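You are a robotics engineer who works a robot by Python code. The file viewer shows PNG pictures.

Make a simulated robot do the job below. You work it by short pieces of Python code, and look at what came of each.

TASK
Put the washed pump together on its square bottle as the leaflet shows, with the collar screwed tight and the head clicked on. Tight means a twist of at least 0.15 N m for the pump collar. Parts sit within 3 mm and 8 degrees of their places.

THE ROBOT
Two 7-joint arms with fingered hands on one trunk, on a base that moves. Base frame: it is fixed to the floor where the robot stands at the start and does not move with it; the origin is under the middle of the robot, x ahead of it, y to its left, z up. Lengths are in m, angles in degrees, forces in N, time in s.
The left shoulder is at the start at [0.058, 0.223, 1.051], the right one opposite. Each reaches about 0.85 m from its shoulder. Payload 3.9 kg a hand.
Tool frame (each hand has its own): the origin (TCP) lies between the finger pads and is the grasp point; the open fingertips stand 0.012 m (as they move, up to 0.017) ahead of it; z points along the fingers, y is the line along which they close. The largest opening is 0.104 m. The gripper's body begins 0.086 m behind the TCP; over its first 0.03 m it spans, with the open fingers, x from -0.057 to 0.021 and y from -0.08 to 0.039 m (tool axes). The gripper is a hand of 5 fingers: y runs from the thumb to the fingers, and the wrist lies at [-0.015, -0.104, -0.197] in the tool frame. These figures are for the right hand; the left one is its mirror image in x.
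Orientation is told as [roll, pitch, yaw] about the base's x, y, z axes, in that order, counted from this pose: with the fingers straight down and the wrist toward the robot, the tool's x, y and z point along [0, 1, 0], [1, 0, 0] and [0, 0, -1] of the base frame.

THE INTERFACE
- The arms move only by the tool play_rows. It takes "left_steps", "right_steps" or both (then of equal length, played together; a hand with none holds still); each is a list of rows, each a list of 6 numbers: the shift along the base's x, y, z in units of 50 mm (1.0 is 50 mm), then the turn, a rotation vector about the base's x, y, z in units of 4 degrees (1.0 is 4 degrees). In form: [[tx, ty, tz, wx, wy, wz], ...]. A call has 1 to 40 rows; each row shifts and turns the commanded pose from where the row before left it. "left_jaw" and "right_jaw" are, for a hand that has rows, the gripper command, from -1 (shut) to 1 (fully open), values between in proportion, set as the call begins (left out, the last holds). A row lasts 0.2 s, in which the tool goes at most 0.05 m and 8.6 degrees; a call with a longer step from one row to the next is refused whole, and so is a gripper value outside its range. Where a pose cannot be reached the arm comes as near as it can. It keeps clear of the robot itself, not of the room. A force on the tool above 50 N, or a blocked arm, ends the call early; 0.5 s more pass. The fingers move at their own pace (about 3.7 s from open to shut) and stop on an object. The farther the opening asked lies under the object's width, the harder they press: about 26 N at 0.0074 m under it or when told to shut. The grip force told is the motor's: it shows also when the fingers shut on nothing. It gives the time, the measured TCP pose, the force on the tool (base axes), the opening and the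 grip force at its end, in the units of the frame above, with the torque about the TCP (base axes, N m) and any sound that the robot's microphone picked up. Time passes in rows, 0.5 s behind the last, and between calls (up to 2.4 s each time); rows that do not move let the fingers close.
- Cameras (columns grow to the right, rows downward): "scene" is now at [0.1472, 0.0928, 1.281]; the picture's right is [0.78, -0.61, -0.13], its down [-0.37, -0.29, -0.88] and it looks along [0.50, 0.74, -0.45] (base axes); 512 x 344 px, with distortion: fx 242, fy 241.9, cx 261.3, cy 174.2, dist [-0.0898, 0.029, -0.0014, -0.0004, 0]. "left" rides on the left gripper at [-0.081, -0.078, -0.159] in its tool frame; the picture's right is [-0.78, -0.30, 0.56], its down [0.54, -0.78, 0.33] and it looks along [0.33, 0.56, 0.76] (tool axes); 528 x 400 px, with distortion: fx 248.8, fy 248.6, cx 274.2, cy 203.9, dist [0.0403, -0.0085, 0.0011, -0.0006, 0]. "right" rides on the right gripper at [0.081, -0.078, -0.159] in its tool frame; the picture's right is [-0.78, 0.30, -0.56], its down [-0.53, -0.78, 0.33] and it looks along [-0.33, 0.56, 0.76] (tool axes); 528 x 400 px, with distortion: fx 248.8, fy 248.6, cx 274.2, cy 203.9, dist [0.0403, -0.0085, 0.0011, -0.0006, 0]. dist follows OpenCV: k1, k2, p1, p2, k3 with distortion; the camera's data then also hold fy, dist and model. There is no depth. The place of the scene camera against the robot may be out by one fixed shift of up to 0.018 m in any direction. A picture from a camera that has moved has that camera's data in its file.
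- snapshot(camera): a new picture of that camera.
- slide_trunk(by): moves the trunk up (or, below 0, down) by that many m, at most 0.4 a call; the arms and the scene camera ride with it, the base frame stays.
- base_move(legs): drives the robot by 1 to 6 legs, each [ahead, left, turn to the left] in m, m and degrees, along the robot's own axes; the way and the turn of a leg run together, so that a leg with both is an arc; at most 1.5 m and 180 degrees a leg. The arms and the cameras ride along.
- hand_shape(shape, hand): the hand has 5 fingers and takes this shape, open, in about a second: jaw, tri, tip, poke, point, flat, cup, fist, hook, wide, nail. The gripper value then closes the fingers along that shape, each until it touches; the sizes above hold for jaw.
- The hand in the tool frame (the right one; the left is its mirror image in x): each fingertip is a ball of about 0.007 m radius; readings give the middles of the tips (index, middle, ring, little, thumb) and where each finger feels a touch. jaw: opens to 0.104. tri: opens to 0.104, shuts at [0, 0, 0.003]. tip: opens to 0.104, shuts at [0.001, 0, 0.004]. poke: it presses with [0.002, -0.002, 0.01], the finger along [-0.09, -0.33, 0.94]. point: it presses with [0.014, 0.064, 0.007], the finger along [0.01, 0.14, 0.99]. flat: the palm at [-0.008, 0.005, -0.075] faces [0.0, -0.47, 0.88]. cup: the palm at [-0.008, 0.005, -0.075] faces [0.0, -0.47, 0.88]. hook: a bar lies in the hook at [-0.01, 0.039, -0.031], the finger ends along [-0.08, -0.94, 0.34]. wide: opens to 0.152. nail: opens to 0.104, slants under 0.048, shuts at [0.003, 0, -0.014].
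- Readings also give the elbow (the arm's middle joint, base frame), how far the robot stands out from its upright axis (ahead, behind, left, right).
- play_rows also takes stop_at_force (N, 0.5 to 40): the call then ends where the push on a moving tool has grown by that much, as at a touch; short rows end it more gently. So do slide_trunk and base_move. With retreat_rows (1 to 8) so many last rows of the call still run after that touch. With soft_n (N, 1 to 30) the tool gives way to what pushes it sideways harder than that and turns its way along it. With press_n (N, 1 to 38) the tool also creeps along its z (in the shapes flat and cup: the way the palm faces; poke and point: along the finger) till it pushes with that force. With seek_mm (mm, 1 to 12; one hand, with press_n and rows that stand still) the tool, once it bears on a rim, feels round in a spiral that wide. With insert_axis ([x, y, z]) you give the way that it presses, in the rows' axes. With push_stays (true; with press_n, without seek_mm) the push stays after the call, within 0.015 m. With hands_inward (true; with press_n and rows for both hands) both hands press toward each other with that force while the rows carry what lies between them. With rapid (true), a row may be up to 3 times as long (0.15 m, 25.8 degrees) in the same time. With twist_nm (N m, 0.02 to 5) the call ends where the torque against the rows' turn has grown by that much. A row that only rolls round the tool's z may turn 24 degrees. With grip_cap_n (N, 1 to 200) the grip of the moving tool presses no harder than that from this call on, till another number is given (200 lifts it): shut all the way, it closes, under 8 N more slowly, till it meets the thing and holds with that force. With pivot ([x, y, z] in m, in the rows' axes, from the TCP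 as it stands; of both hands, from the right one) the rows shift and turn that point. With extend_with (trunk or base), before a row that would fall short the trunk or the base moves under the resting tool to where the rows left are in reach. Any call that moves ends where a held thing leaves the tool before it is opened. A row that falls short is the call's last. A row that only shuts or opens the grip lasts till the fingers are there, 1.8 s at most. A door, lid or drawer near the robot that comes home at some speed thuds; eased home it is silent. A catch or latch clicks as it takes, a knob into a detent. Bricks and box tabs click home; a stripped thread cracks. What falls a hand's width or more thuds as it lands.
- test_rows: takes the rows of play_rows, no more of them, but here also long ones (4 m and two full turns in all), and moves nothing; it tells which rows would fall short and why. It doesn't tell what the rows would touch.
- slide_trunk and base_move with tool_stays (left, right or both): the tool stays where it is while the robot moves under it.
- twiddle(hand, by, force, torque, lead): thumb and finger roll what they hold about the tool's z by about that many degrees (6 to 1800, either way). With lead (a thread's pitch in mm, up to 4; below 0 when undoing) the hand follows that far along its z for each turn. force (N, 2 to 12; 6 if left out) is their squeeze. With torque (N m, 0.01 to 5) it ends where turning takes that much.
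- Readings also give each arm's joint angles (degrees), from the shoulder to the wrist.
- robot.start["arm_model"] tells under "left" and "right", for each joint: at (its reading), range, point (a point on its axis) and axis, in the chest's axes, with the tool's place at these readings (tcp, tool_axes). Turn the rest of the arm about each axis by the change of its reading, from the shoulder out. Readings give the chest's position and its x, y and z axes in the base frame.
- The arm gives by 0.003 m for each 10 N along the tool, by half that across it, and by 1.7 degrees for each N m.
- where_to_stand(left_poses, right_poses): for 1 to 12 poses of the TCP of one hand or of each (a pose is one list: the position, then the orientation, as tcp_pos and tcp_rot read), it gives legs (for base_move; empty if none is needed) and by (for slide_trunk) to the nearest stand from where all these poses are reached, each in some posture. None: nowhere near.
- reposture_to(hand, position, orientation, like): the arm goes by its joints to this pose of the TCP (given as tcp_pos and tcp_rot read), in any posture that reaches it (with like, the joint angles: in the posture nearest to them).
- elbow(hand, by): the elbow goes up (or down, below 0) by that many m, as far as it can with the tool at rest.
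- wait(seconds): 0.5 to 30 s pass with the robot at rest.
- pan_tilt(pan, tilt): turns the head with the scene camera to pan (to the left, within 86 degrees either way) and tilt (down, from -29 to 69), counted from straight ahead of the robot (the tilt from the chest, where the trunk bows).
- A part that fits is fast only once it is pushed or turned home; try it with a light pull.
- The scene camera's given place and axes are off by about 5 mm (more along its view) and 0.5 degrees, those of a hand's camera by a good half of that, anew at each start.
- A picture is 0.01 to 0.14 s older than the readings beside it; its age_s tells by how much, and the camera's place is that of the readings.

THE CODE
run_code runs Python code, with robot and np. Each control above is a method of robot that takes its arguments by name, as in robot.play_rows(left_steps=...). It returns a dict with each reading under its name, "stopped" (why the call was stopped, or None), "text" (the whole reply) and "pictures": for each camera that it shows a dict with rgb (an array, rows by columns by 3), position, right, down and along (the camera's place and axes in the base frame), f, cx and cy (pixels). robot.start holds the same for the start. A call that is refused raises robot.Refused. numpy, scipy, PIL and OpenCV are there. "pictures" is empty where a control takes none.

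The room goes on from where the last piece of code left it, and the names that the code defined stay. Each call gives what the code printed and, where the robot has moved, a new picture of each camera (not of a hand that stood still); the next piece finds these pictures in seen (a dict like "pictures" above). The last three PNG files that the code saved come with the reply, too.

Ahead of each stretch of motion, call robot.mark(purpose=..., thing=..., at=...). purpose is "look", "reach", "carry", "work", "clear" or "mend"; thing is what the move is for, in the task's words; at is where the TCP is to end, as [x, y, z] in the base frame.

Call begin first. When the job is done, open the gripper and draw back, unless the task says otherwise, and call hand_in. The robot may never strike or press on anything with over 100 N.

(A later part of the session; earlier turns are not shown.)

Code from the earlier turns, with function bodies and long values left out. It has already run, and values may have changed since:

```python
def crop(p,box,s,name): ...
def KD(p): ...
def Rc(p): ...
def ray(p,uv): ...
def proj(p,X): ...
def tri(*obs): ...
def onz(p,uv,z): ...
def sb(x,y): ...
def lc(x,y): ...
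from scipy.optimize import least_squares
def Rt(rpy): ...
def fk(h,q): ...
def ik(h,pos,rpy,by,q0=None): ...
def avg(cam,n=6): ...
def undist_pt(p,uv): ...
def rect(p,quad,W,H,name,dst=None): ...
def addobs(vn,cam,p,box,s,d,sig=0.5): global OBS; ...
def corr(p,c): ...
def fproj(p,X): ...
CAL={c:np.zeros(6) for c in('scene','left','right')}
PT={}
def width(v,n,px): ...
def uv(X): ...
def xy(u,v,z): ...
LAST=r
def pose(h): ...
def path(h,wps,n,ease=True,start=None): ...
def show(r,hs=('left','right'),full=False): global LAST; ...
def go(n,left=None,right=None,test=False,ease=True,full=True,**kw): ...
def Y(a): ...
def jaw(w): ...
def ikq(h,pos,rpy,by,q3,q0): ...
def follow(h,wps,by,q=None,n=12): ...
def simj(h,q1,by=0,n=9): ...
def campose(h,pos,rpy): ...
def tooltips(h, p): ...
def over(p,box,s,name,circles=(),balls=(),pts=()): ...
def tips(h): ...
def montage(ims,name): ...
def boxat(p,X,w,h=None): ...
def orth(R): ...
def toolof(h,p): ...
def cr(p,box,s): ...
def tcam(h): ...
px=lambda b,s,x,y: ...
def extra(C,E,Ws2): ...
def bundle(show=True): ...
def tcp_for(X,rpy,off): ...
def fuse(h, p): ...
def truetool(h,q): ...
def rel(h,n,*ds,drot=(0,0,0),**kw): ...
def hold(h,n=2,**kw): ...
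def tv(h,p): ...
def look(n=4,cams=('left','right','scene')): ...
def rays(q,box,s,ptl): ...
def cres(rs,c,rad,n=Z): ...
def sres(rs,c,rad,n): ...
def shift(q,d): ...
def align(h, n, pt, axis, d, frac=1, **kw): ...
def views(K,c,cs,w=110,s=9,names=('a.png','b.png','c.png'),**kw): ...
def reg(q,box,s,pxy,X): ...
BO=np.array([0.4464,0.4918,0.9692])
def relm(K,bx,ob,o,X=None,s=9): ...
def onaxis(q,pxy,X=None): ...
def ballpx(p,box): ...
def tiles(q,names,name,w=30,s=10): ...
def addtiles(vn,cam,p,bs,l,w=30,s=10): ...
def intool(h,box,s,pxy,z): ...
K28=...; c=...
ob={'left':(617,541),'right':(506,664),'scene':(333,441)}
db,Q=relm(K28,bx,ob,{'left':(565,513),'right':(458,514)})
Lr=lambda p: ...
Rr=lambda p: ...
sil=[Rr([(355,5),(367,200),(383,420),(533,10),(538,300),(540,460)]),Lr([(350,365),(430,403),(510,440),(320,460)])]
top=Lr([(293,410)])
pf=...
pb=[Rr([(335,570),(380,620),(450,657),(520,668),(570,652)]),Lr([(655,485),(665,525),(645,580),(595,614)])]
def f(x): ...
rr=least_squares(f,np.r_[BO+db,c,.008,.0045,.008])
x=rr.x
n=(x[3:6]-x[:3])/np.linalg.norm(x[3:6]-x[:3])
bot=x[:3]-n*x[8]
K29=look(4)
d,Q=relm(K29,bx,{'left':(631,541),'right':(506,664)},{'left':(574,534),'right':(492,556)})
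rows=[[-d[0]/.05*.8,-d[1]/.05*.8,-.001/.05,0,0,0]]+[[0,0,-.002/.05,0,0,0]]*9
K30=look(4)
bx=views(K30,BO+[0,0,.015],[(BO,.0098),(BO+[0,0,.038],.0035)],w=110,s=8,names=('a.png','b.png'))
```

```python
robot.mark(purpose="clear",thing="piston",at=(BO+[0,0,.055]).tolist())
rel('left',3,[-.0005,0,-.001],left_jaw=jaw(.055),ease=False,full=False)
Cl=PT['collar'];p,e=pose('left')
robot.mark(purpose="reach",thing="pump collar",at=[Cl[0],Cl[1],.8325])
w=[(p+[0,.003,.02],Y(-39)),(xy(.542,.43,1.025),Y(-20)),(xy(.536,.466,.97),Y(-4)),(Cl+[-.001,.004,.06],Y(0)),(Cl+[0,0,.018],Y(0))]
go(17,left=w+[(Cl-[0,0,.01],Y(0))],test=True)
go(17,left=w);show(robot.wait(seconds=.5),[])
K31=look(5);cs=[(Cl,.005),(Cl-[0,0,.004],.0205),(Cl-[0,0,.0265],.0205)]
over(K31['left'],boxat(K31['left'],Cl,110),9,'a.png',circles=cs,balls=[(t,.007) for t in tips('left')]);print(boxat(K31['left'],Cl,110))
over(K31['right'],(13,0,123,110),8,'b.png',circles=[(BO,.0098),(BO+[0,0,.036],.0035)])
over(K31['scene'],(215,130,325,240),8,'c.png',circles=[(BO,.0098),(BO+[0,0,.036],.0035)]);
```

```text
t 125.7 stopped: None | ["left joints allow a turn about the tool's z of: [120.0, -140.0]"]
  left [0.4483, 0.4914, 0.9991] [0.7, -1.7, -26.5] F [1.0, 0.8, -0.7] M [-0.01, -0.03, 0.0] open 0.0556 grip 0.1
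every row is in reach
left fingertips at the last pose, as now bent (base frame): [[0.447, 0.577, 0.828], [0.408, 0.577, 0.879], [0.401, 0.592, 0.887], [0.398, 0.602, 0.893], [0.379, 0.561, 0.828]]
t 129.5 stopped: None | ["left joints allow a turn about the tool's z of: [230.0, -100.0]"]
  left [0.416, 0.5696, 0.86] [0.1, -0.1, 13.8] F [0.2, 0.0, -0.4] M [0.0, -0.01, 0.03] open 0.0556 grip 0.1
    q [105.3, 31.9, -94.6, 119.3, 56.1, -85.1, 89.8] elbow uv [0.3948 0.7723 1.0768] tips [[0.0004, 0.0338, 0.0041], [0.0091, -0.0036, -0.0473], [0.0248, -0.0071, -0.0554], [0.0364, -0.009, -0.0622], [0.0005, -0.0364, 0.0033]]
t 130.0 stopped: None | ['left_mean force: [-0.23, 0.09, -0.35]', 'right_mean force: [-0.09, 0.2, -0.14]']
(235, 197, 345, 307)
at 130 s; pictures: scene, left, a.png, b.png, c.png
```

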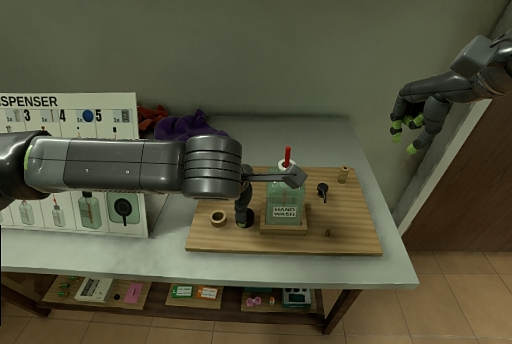

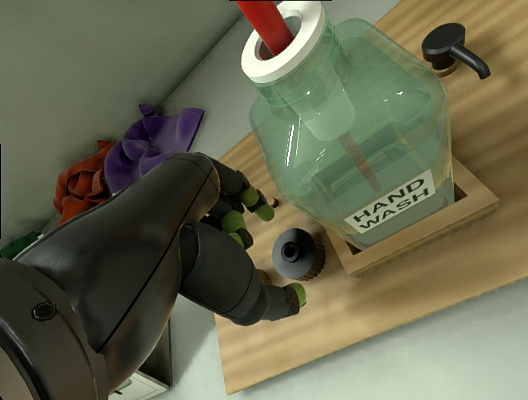

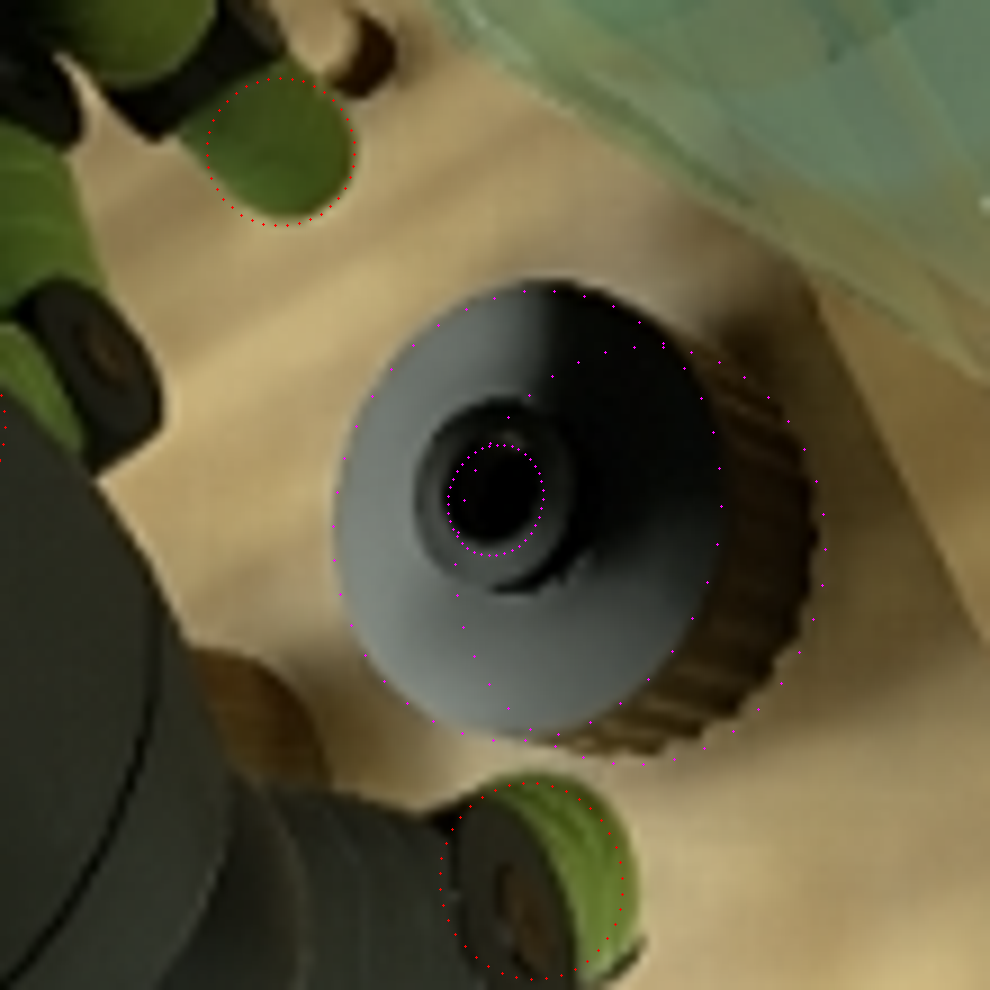

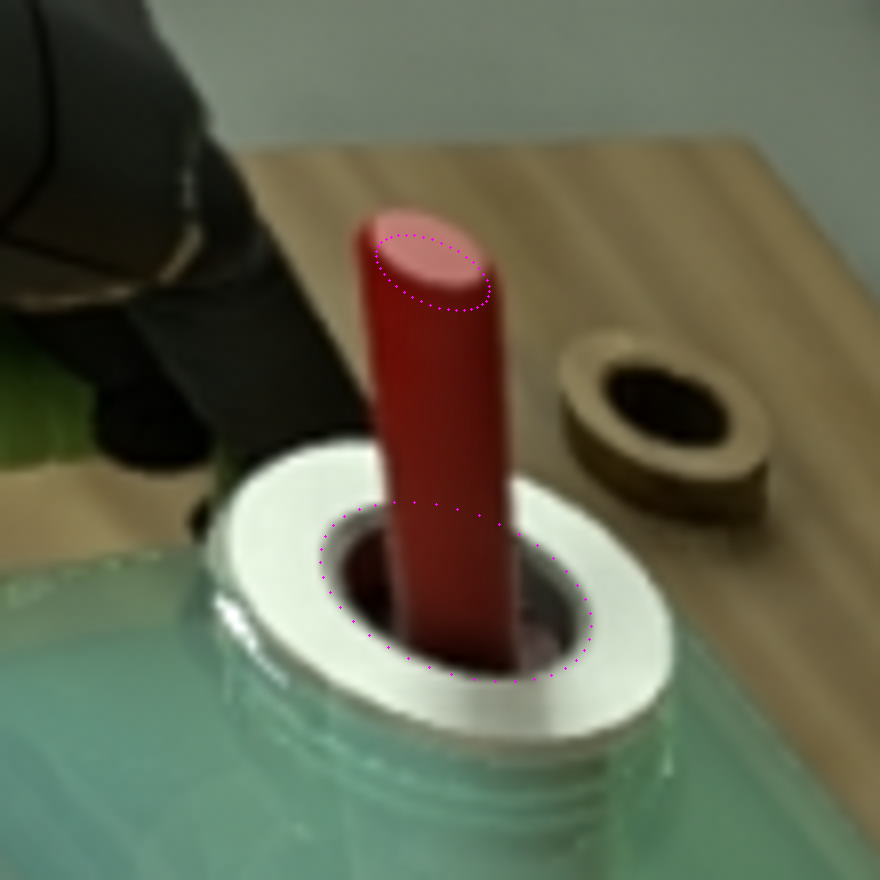

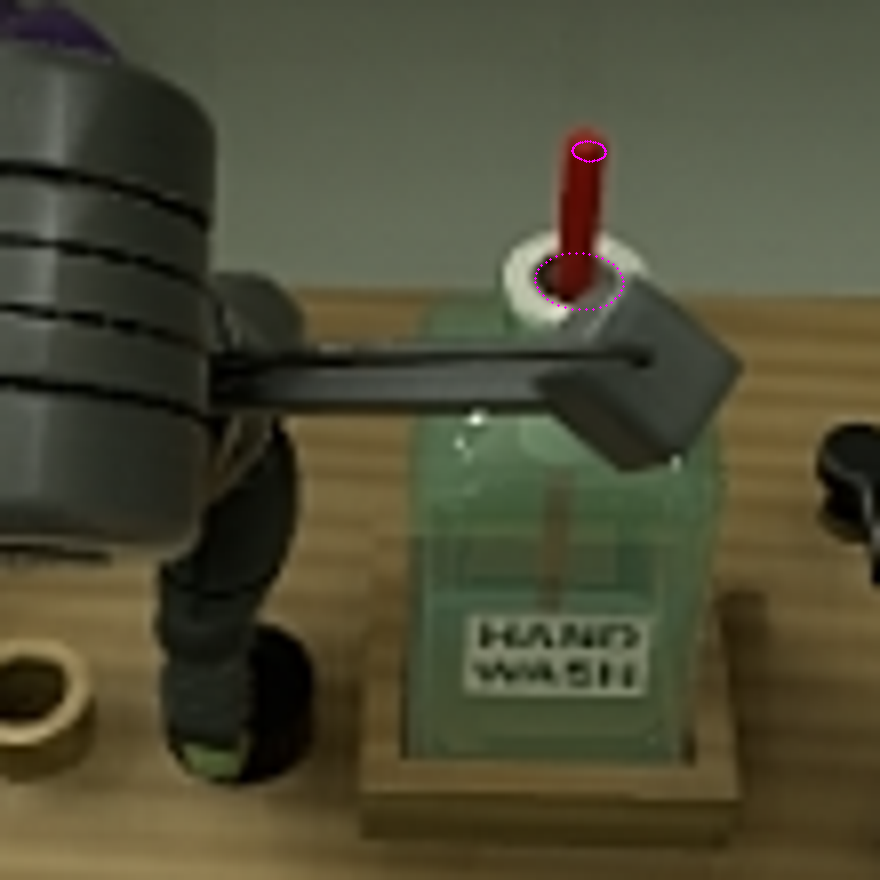

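```python
t,R=truetool('left',K31['left']);st=intool('left',(235,197),9,(531,507),t[2]-Cl[2]+.0045);print(st)
rel('left',7,R@(st-[-.0003,0,-.005]),full=False,stop_at_force=4)
hold('left',4,left_jaw=-1,grip_cap_n=10)
K32=look(4,('left',));q=tv('left',K32['left']);c=np.array([-.0003,0,-.005])
over(q,boxat(q,c,110),9,'a.png',circles=[(c,.021),(c-[0,0,.0045],.005),(c+[0,0,.022],.0205)],balls=[(np.array(x),.007) for x in LAST['left_fingertips']]);print(boxat(q,c,110))
```

```text
[-0.0018 -0.0012  0.0229]
t 131.8 stopped: None | ["left joints allow a turn about the tool's z of: [230.0, -100.0]"]
  left [0.4128, 0.5684, 0.8319] [0.0, 0.0, 13.8] F [-0.2, 0.6, -0.7] M [0.0, -0.03, 0.0] open 0.0556 grip 0.0
t 133.8 stopped: None | ['left_mean force: [0.19, 0.04, 0.08]', 'left_touch: [[-0.0003, 0.0188, 0.0039], -, -, -, [-0.0005, -0.0214, 0.0029]]', 'right_mean force: [0.01, -0.18, -0.04]', "left joints allow a turn about the tool's z of: [230.0, -100.0]"]
  left [0.4131, 0.5687, 0.8321] [0.0, -0.1, 13.8] F [-0.9, -0.5, -0.4] M [-0.03, 0.01, -0.02] open 0.034 grip 10.1
    q [102.1, 31.7, -96.5, 119.8, 51.9, -84.2, 91.6] elbow uv [0.3981 0.7678 1.0619] tips [[0.0003, 0.0245, 0.0041], [0.0092, -0.0042, -0.0564], [0.0247, -0.0071, -0.0631], [0.0359, -0.0075, -0.0684], [0.0004, -0.028, 0.0033]]
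(218, 191, 328, 301)
at 134 s; pictures: scene, left, a.png
```

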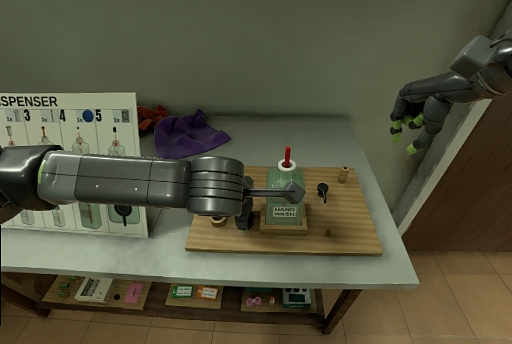

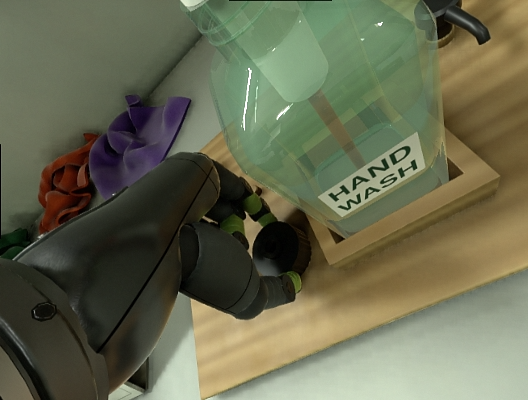

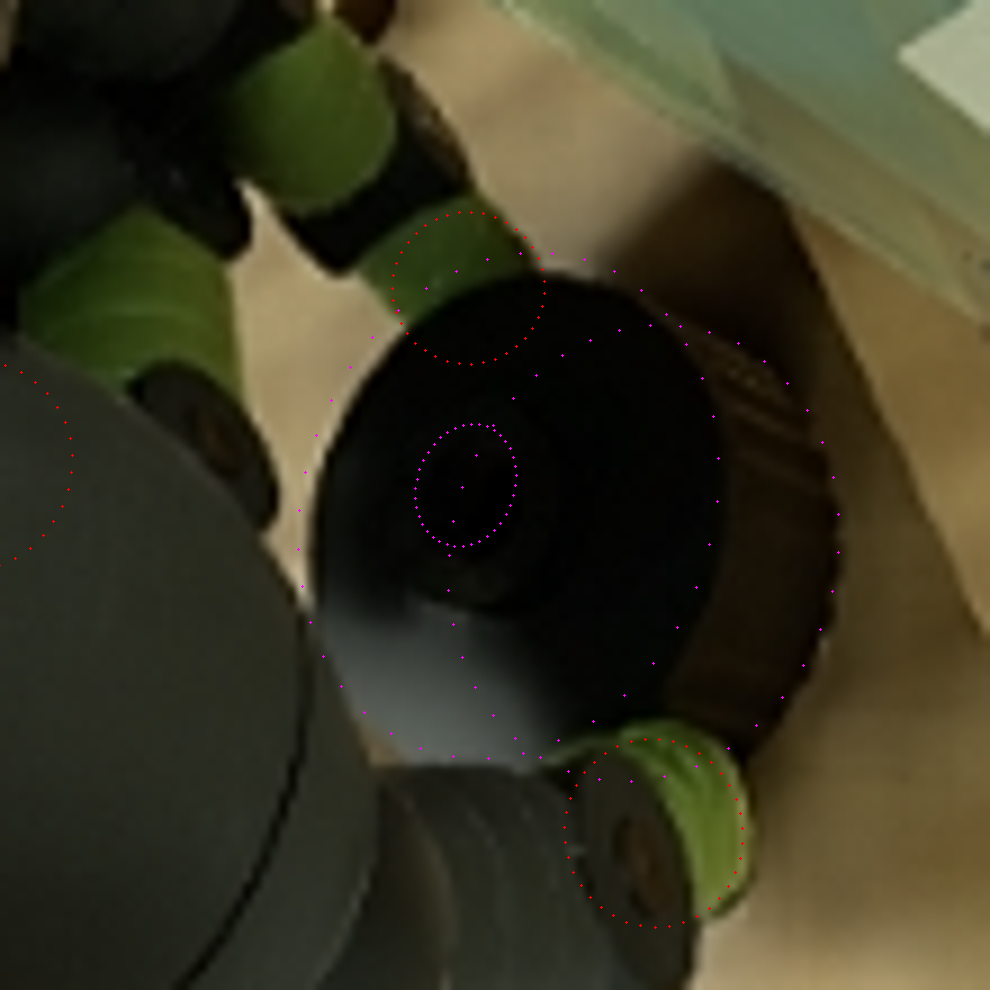

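```python
def onx(h,pxy,x):
    o,d=ray(corr(tcam(h),CAL[h]),pxy);return o+d*(x-o[0])/d[0]
print('middle DIP gripping',onx('left',px((218,191),9,215,432),.001),'relaxed',onx('left',px((235,197),9,100,350),.001))
p,e=pose('left');ST=BO+[0,0,.038];tg=tcp_for(ST+[0,0,.008],Y(0),[-.0004,-.0014,.017])
robot.mark(purpose="carry",thing="pump collar",at=(BO+[0,0,.005]).tolist())
w=[(p+[-.001,.003,.04],Y(0)),(p+[-.002,.008,.13],Y(0)),(xy(.54,.44,1.027),Y(0)),(xy(.548,.395,1.036),Y(0)),(tg,Y(0))]
OBSR2=xy(.565,.125,1.03)
print(uv(campose('left',tg,Y(0))['position']),uv(campose('right',OBSR2,Y(20))['position']),fproj(campose('right',OBSR2,Y(20)),[BO,ST,ST+[0,0,.035]]))
go(20,left=w,right=[(OBSR2,Y(20))],test=True)
go(30,left=w+[(BO,Y(0)),(BO,Y(-70)),(BO,Y(-140))],test=True)
```

```text
middle DIP gripping [ 0.001  -0.0021 -0.0397] relaxed [ 0.001   0.0018 -0.0342]
[0.4713 0.2931 1.1889] [0.4633 0.176  1.1873] [[ 12.4715  38.0251]
 [ -0.7159 -10.8861]
 [-16.8754 -73.3254]]
every row is in reach
left fingertips at the last pose, as now bent (base frame): [[0.471, 0.497, 1.028], [0.441, 0.499, 1.088], [0.435, 0.514, 1.095], [0.432, 0.525, 1.101], [0.421, 0.485, 1.029]]
right fingertips at the last pose, as now bent (base frame): [[0.535, 0.263, 1.027], [0.522, 0.245, 1.079], [0.529, 0.229, 1.087], [0.534, 0.22, 1.093], [0.506, 0.244, 1.028]]
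every row is in reach
left fingertips at the last pose, as now bent (base frame): [[0.432, 0.471, 0.965], [0.456, 0.489, 1.025], [0.471, 0.482, 1.032], [0.479, 0.475, 1.038], [0.462, 0.512, 0.966]]
at 134 s; pictures: scene
```

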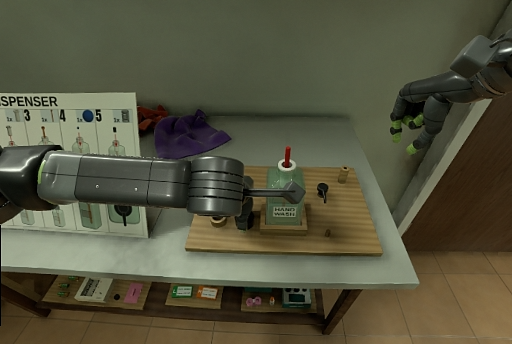

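```python
OBSR2=xy(.53,.15,1.075);print(fproj(campose('right',OBSR2,Y(18)),[BO,ST,ST+[0,0,.035]]))
tg=tcp_for(ST+[0,0,.008],Y(-35),[-.0004,-.0014,.017])
w=[(p+[-.001,.003,.04],Y(0)),(p+[-.002,.008,.13],Y(0)),(xy(.54,.44,1.027),Y(-12)),(xy(.548,.395,1.036),Y(-28)),(tg,Y(-35))]
go(20,left=w,right=[(OBSR2,Y(18))]);show(robot.wait(seconds=.5),[])
K33=look(5);t,R=truetool('left',K33['left']);c=t+R@[-.0004,-.0014,-.005];print(c-BO)
for k in('left','right','scene'): K33[k]['rgb']=255*(K33[k]['rgb']/255)**.6
bx=views(K33,BO+[0,0,.04],[(BO,.0098),(BO,.0168),(ST,.0035),(c,.0208),(c+[0,0,.0045],.005),(c-[0,0,.022],.0205)],w=124,s=8);print(bx)
```

```text
[[77.13   95.0574]
 [75.5958 66.0776]
 [73.6843 31.5628]]
t 138.3 stopped: None | ['left_touch: [[0.0004, 0.0193, 0.0039], -, -, -, [-0.0001, -0.022, 0.0034]]', "left joints allow a turn about the tool's z of: [110.0, -120.0]", "right joints allow a turn about the tool's z of: [140.0, -20.0]"]
  left [0.4487, 0.4916, 1.0314] [0.0, 0.1, -21.3] F [-0.5, -0.8, -0.2] M [0.01, 0.03, 0.03] open 0.0342 grip 10.3
    q [115.2, 23.2, -76.7, 99.2, 82.3, -79.4, 43.7] elbow uv [0.4029 0.7241 1.1404] tips [[0.0003, 0.0245, 0.0041], [0.0094, -0.0026, -0.0595], [0.024, -0.004, -0.0661], [0.037, -0.0047, -0.0698], [0.0004, -0.028, 0.0033]]
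  right [0.4811, 0.2698, 1.0752] [0.1, 0.2, 31.7] F [0.4, -0.3, 0.2] M [0.0, 0.01, 0.04] open 0.0173 grip 0.1
    q [119.8, 59.9, -72.0, 108.8, -88.5, 88.8, -146.7] elbow uv [ 0.2778 -0.1046  1.1199] tips [[0.0002, 0.0169, 0.0037], [-0.0083, -0.0046, -0.0483], [-0.0255, -0.0065, -0.0559], [-0.0364, -0.0075, -0.062], [0.0002, -0.0187, 0.0029]]
t 138.8 stopped: None | ['left_mean force: [0.09, -0.4, -0.12]', 'left_touch: [[-0.0002, 0.0194, 0.0032], -, -, -, [0.0002, -0.0226, 0.003]]', 'right_mean force: [0.24, 0.2, -0.21]']
[-0.0001 -0.0004  0.0669]
{'left': (229, 192, 353, 316), 'right': (10, 2, 134, 126), 'scene': (245, 104, 331, 190)}
at 139 s; pictures: scene, right, left, a.png, b.png, c.png
```

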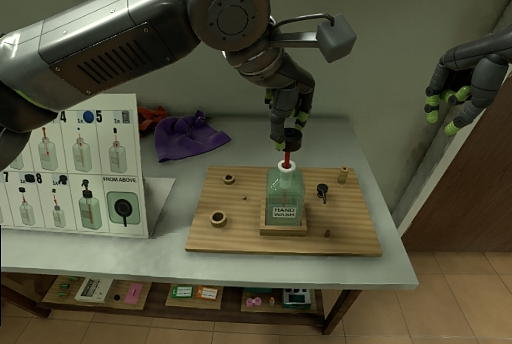

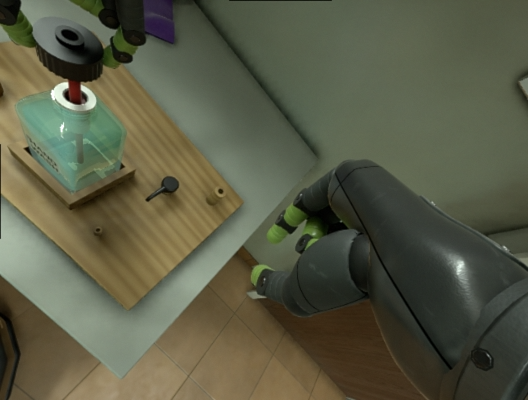

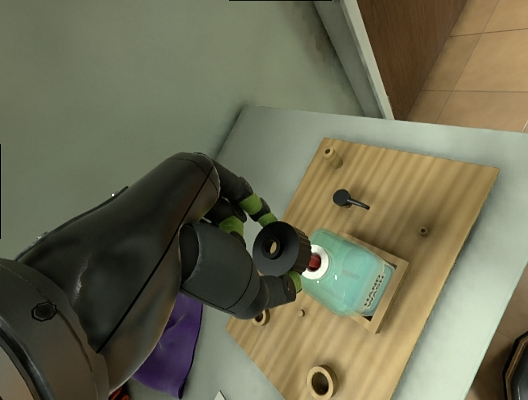

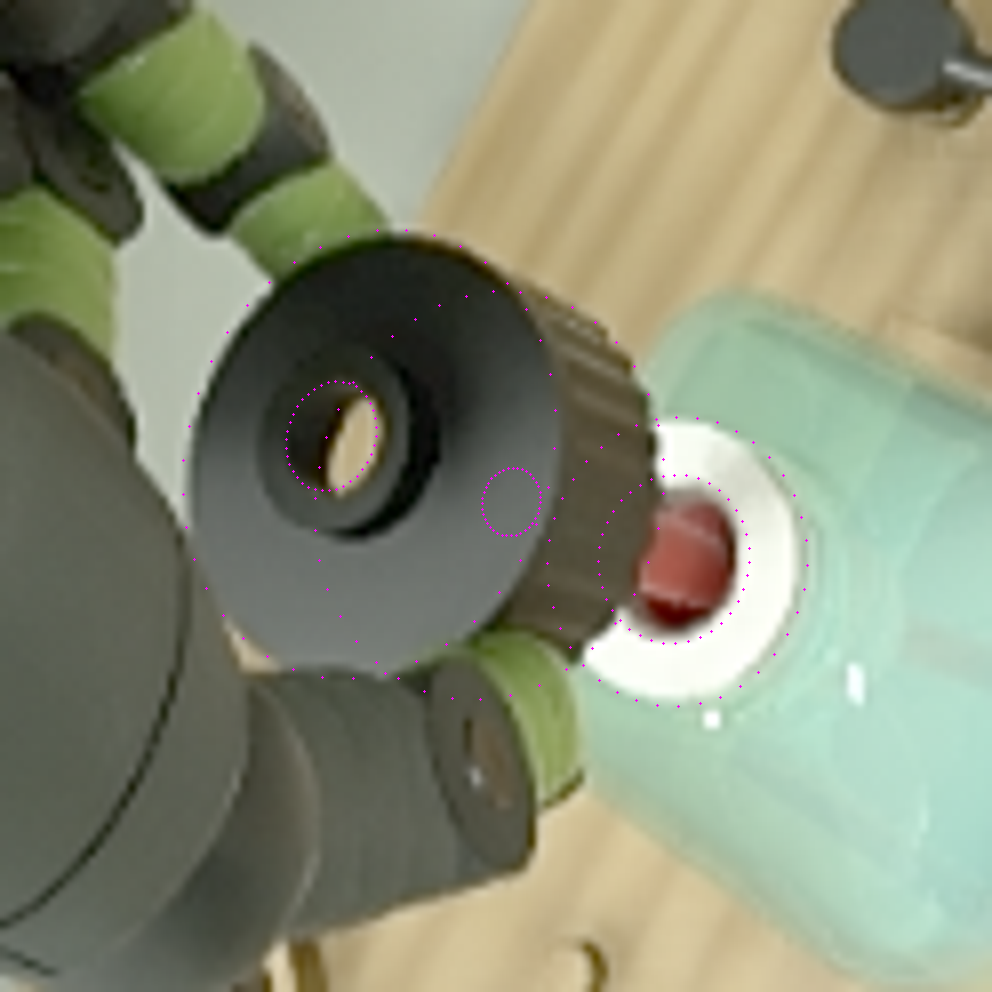

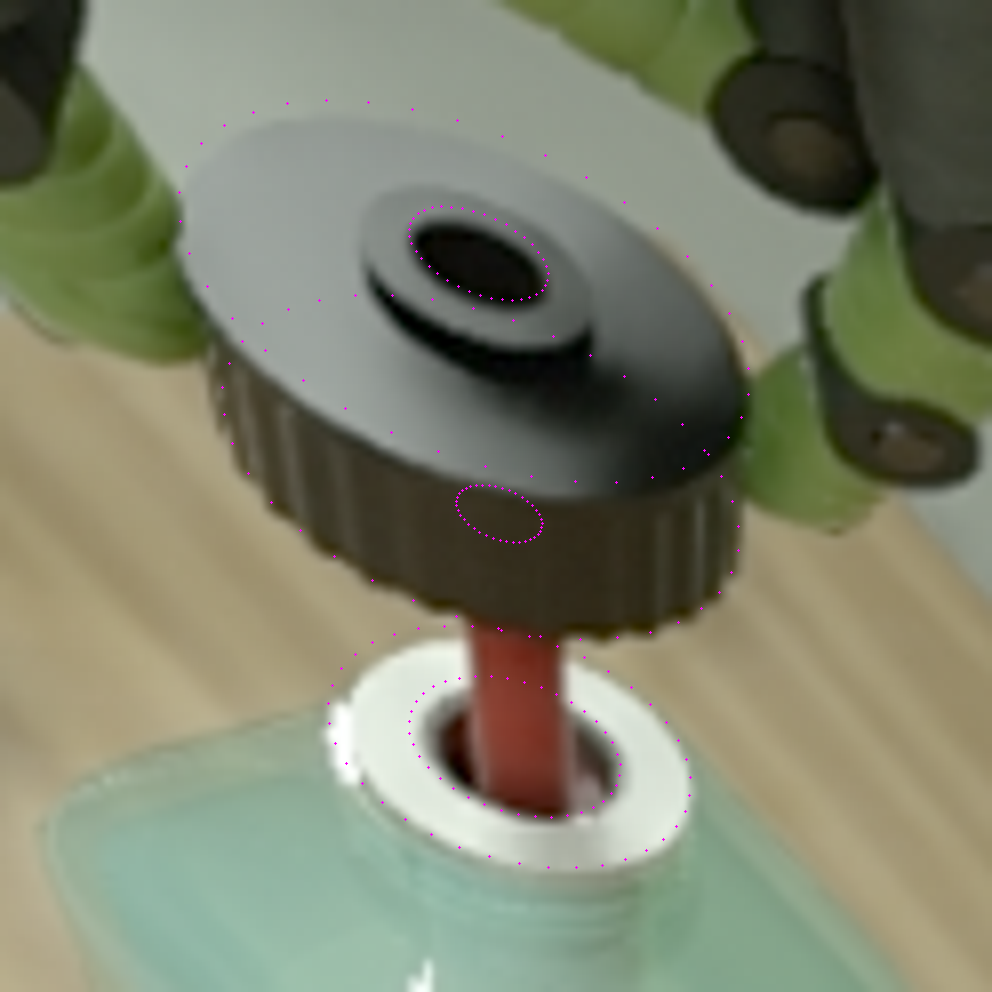

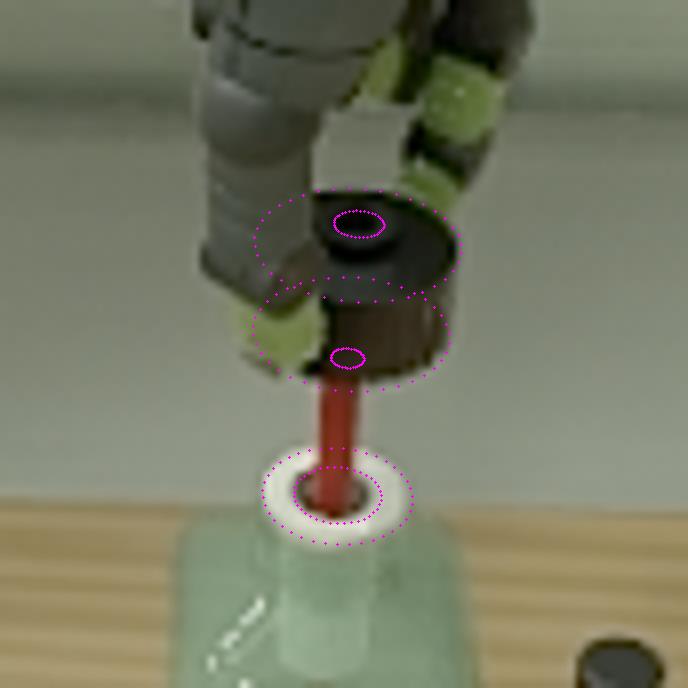

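```python
ds,_=relm(K31,{'right':(13,0),'scene':(215,130)},{'right':(454,588),'scene':(575,276)},{'right':(431,249),'scene':(584,140)},s=8)
dh,Q=relm(K33,bx,{'left':(672,559),'right':(519,753),'scene':(333,492)},{'left':(335,440),'right':(480,262),'scene':(357,224)},s=8)
d=dh-ds;print(d)
assert np.abs(d[:2]).max()<.004
rows=[[-d[0]/.15,-d[1]/.15,-.0045/.05,0,0,0]]*3+[[0,0,-.003/.05,0,0,0]]*2+[[0,0,-.002/.05,0,0,0]]*6+[[0,0,-.003/.05,0,0,0]]*3
show(robot.play_rows(left_steps=rows,stop_at_force=2.5),['left'])
def gam(K):
    for k in('left','right','scene'):
        if k in K: K[k]['rgb']=255*(K[k]['rgb']/255)**.6
    return K
K34=gam(look(4));t,R=truetool('left',K34['left']);c=t+R@[-.0006,-.0016,-.005];print(c-BO)
bx=views(K34,BO+[0,0,.015],[(BO,.0168),(ST,.0035),(c,.0208),(c-[0,0,.02],.0205)],w=124,s=8);print(bx)
```

```text
rel [0.0005 0.0004 0.0373] [0.0002, 0.0002]
rel [-0.0005 -0.0007  0.0713] [0.0002, 0.0004, 0.0005]
[-0.001 -0.001  0.034]
t 141.9 stopped: None | ['left_touch: [[-0.0008, 0.0198, 0.0045], -, -, -, [0.0002, -0.0222, 0.003]]', "left joints allow a turn about the tool's z of: [120.0, -130.0]"]
  left [0.4495, 0.4907, 0.9903] [0.0, 0.1, -21.3] F [1.2, -0.2, -0.5] M [-0.02, -0.01, -0.01] open 0.0342 grip 10.2
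[ 0.0012 -0.0007  0.0269]
{'left': (220, 190, 344, 314), 'right': (11, 22, 135, 146), 'scene': (244, 115, 330, 201)}
at 142 s; pictures: scene, left, a.png, b.png, c.png
```

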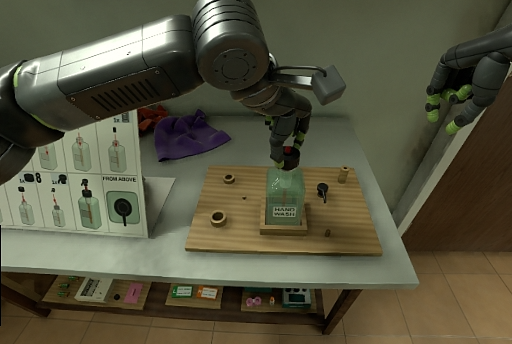

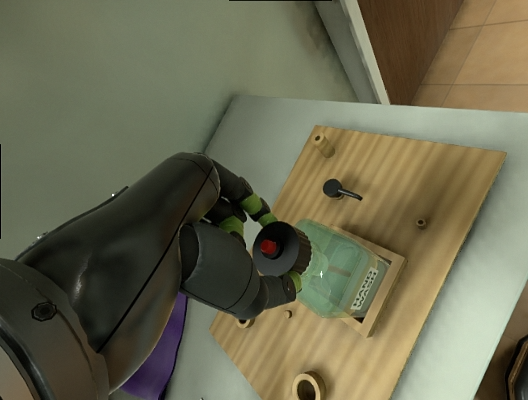

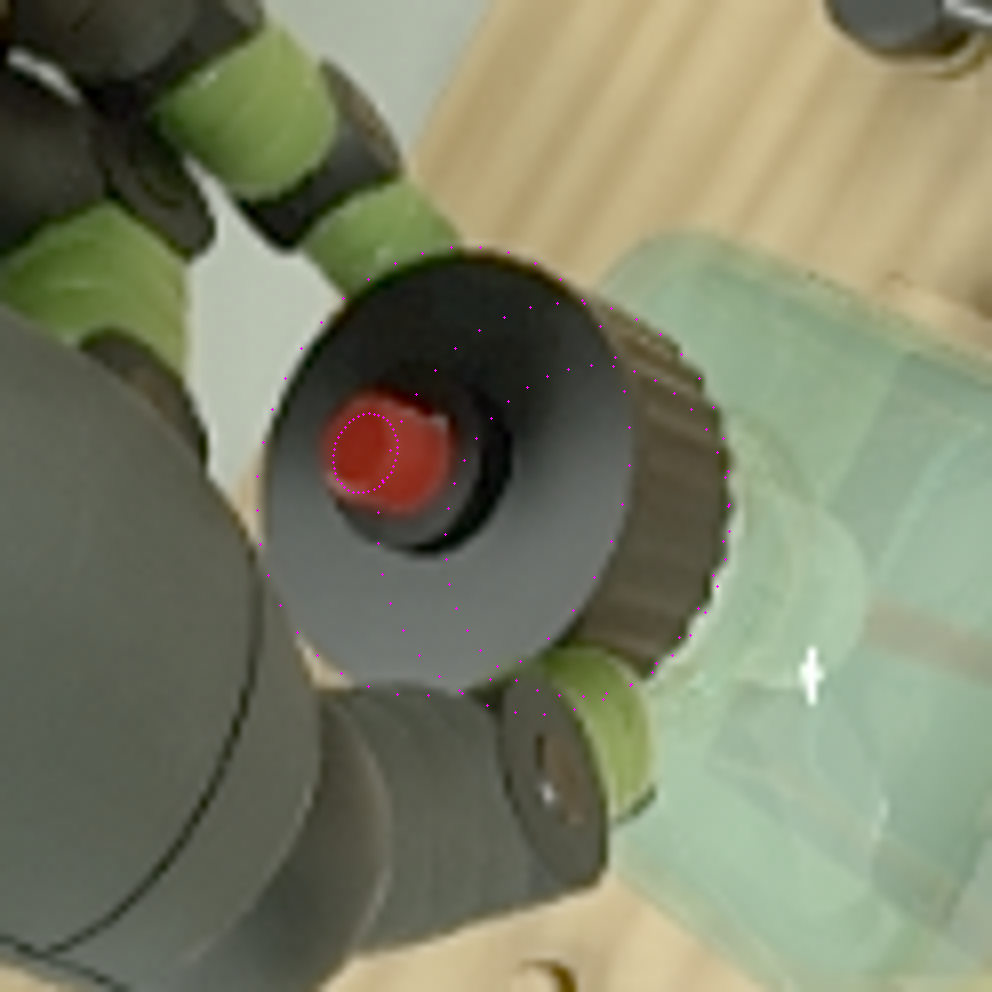

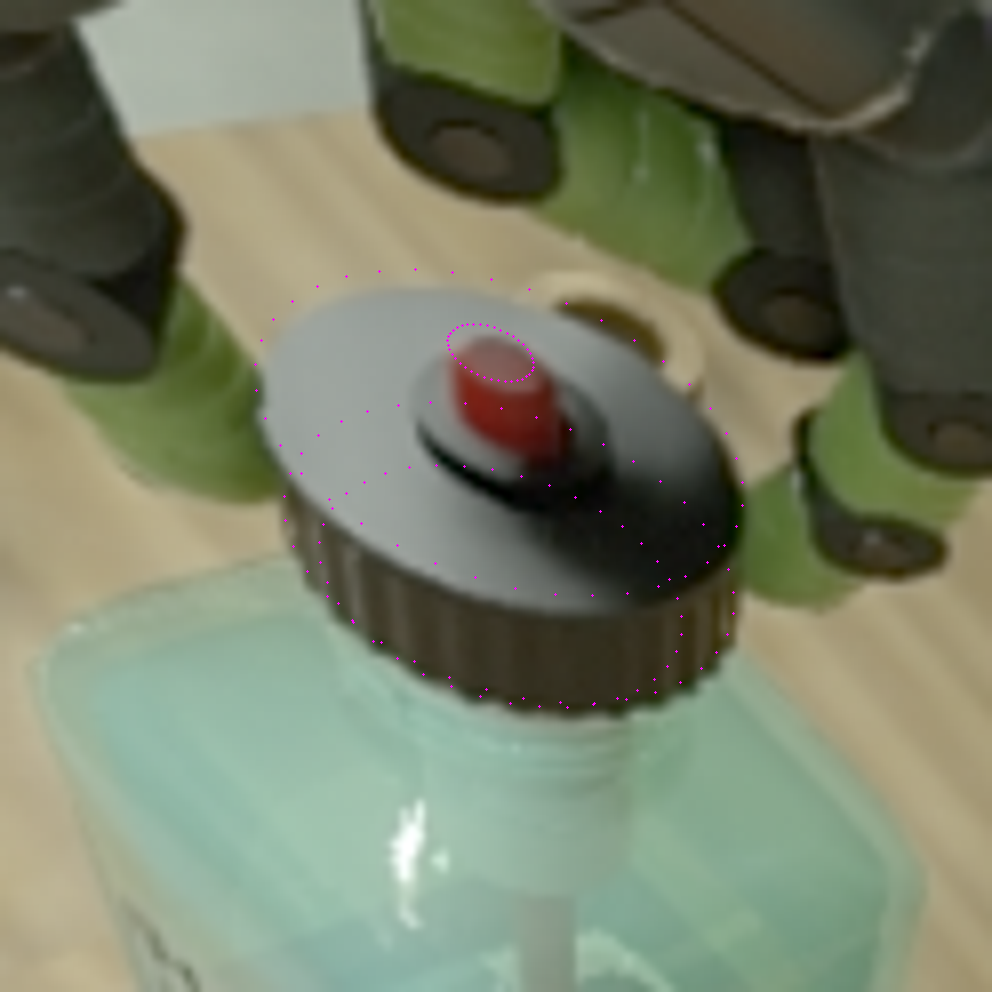

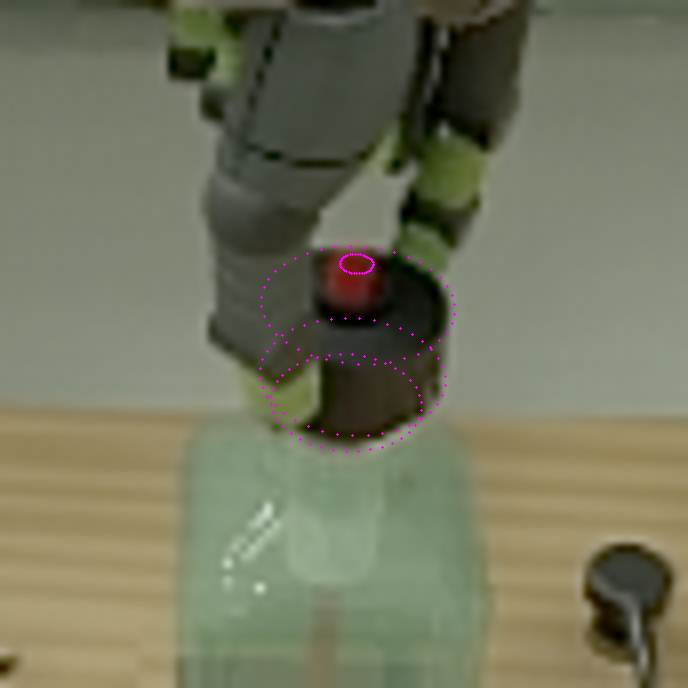

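```python
rows=[[-.0005/.05,0,-.002/.05,0,0,0]]*2+[[0,0,-.002/.05,0,0,0]]*6
show(robot.play_rows(left_steps=rows,stop_at_force=2.5),['left'],True)
K35=gam(look(4));t,R=truetool('left',K35['left']);c=t+R@[-.0006,-.0016,-.005];print(c-BO)
bx=views(K35,BO+[0,0,.015],[(ST,.0035),(c,.0208),(c-[0,0,.02],.0205)],w=124,s=8);print(bx)
```

```text
t 143.9 stopped: None | ['left_touch: [[-0.0002, 0.02, 0.0045], -, -, -, [-0.0004, -0.0206, 0.0027]]', "left joints allow a turn about the tool's z of: [130.0, -140.0]"]
  left [0.4486, 0.4923, 0.9763] [-0.1, 0.0, -21.3] F [1.2, -0.9, 1.2] M [-0.01, -0.02, -0.01] open 0.0338 grip 10.0
    q [110.9, 25.1, -80.7, 104.2, 76.8, -74.8, 47.0] elbow uv [0.4083 0.7344 1.1116] tips [[0.0003, 0.0245, 0.0041], [0.0094, -0.0026, -0.0595], [0.024, -0.004, -0.0661], [0.037, -0.0047, -0.0698], [0.0004, -0.028, 0.0033]]
[-0.0004  0.0004  0.0126]
{'left': (210, 184, 334, 308), 'right': (11, 22, 135, 146), 'scene': (244, 115, 330, 201)}
at 144 s; pictures: scene, left, a.png, b.png, c.png
```

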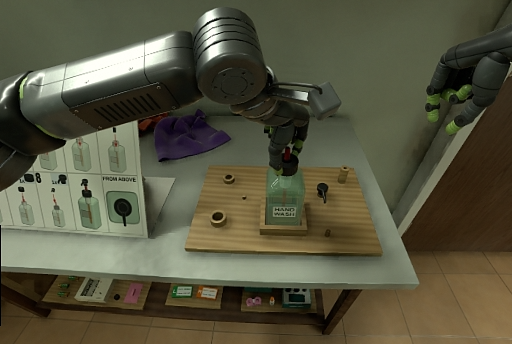

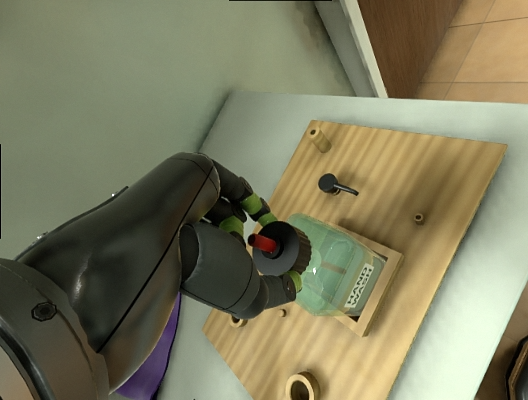

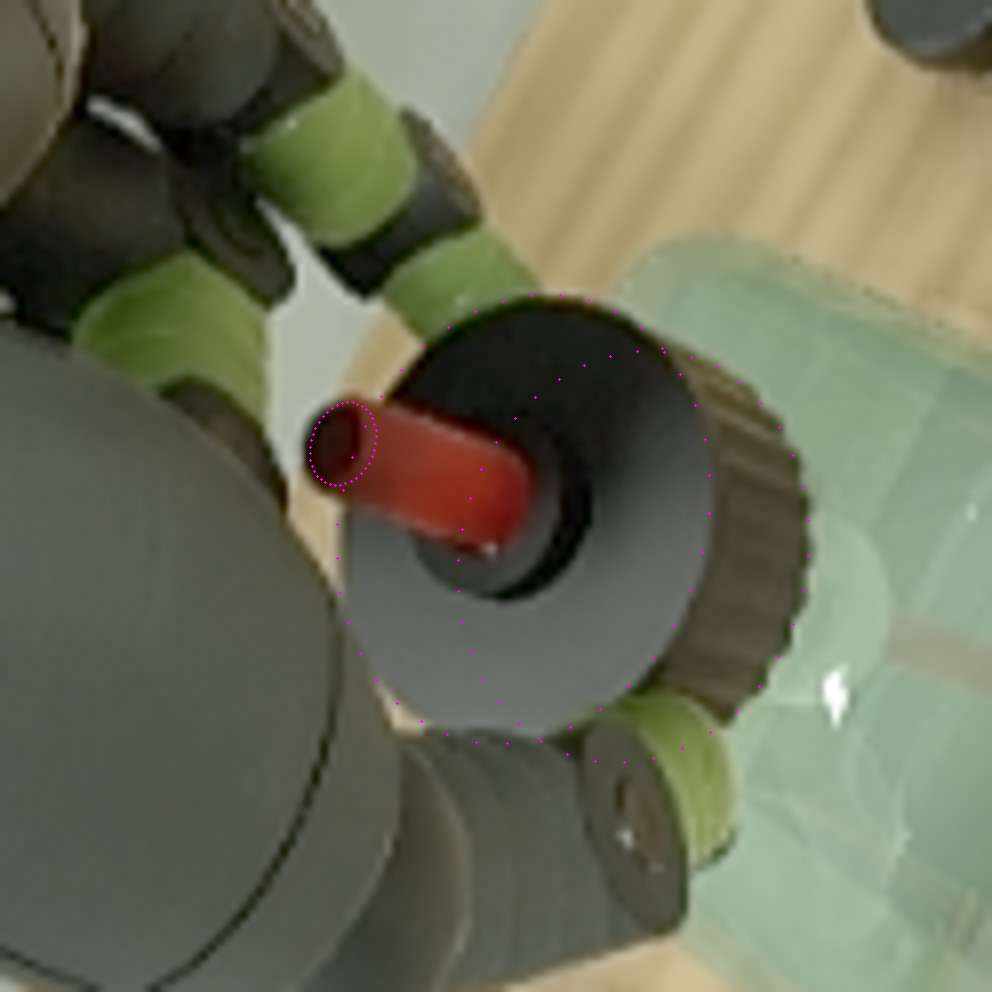

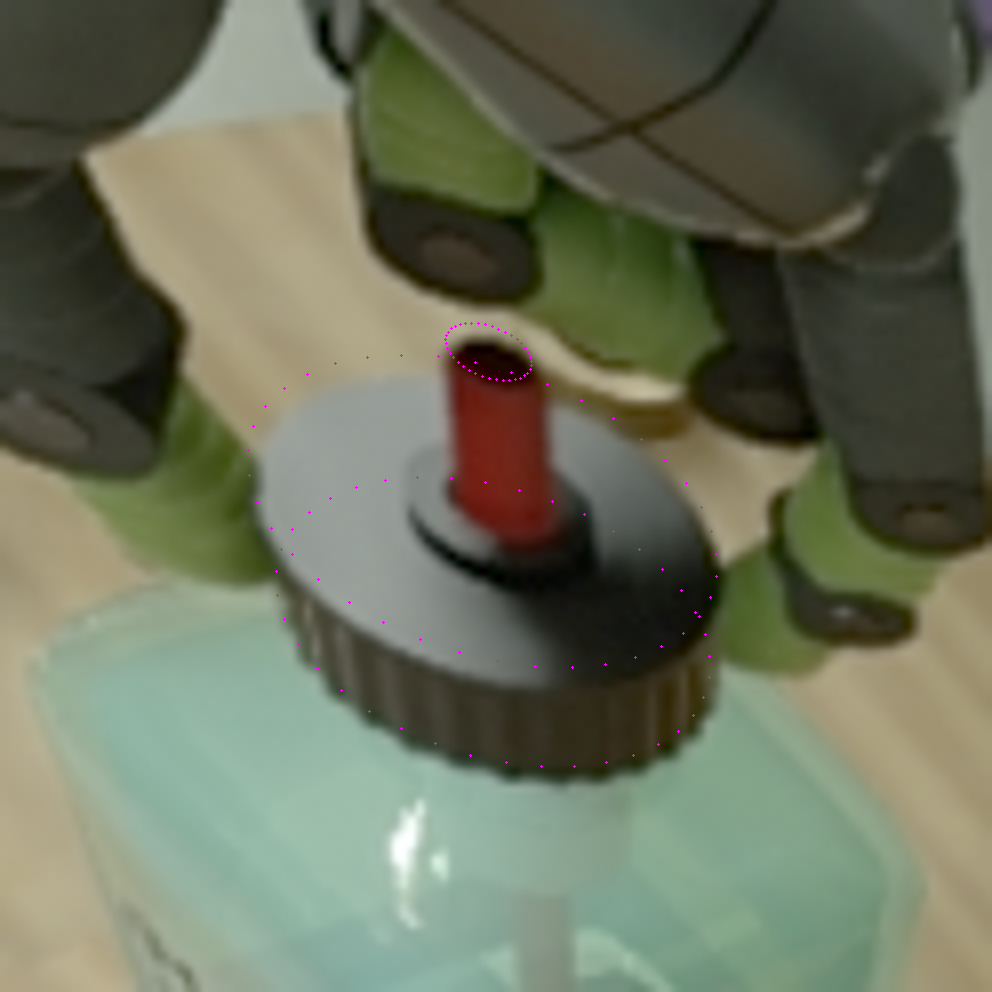

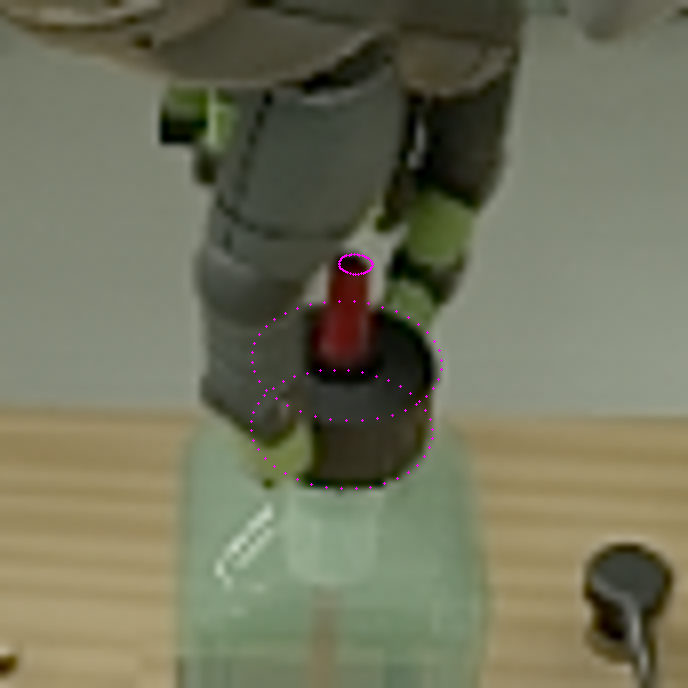

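```python
show(robot.play_rows(left_steps=[[0,0,-.001/.05,0,0,0]]*4,stop_at_force=2),['left'])
show(robot.wait(seconds=.6),['left'])
K36=gam(look(4,('left','right')));t,R=truetool('left',K36['left']);c=t+R@[-.0006,-.0016,-.005];print(c-BO)
bx=views(K36,BO+[0,0,.015],[(ST,.0035),(c,.0208),(c-[0,0,.02],.0205)],w=124,s=8);print(bx)
```

```text
t 145.1 stopped: stopped in row 3 (left hand): the force on the tool changed by as much as was asked; the commanded pose now lies on the row's line, as far along as the tool got | ['left_touch: [[-0.0001, 0.0204, 0.0033], -, -, -, [-0.0001, -0.0211, 0.0023]]', "left joints allow a turn about the tool's z of: [130.0, -140.0]", "stopped in row 3 (left hand): the force on the tool changed by as much as was asked; the commanded pose now lies on the row's line, as far along as the tool got"]
  left [0.4486, 0.4922, 0.9762] [0.0, 0.1, -21.3] F [0.7, -0.3, 0.8] M [-0.01, -0.03, 0.04] open 0.0338 grip 9.7
t 145.7 stopped: None | ['left_mean force: [0.66, 0.14, 1.81]', 'left_touch: [[-0.0001, 0.0203, 0.0035], -, -, -, [-0.0004, -0.0211, 0.0025]]', 'right_mean force: [-0.08, -0.16, -0.54]']
  left [0.4486, 0.4922, 0.9763] [0.0, 0.1, -21.3] F [0.9, -0.4, 1.8] M [-0.05, 0.0, 0.0] open 0.0338 grip 9.8
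[-0.0004  0.0004  0.0126]
{'left': (210, 184, 334, 308), 'right': (11, 22, 135, 146)}
at 146 s; pictures: scene, a.png, b.png
```

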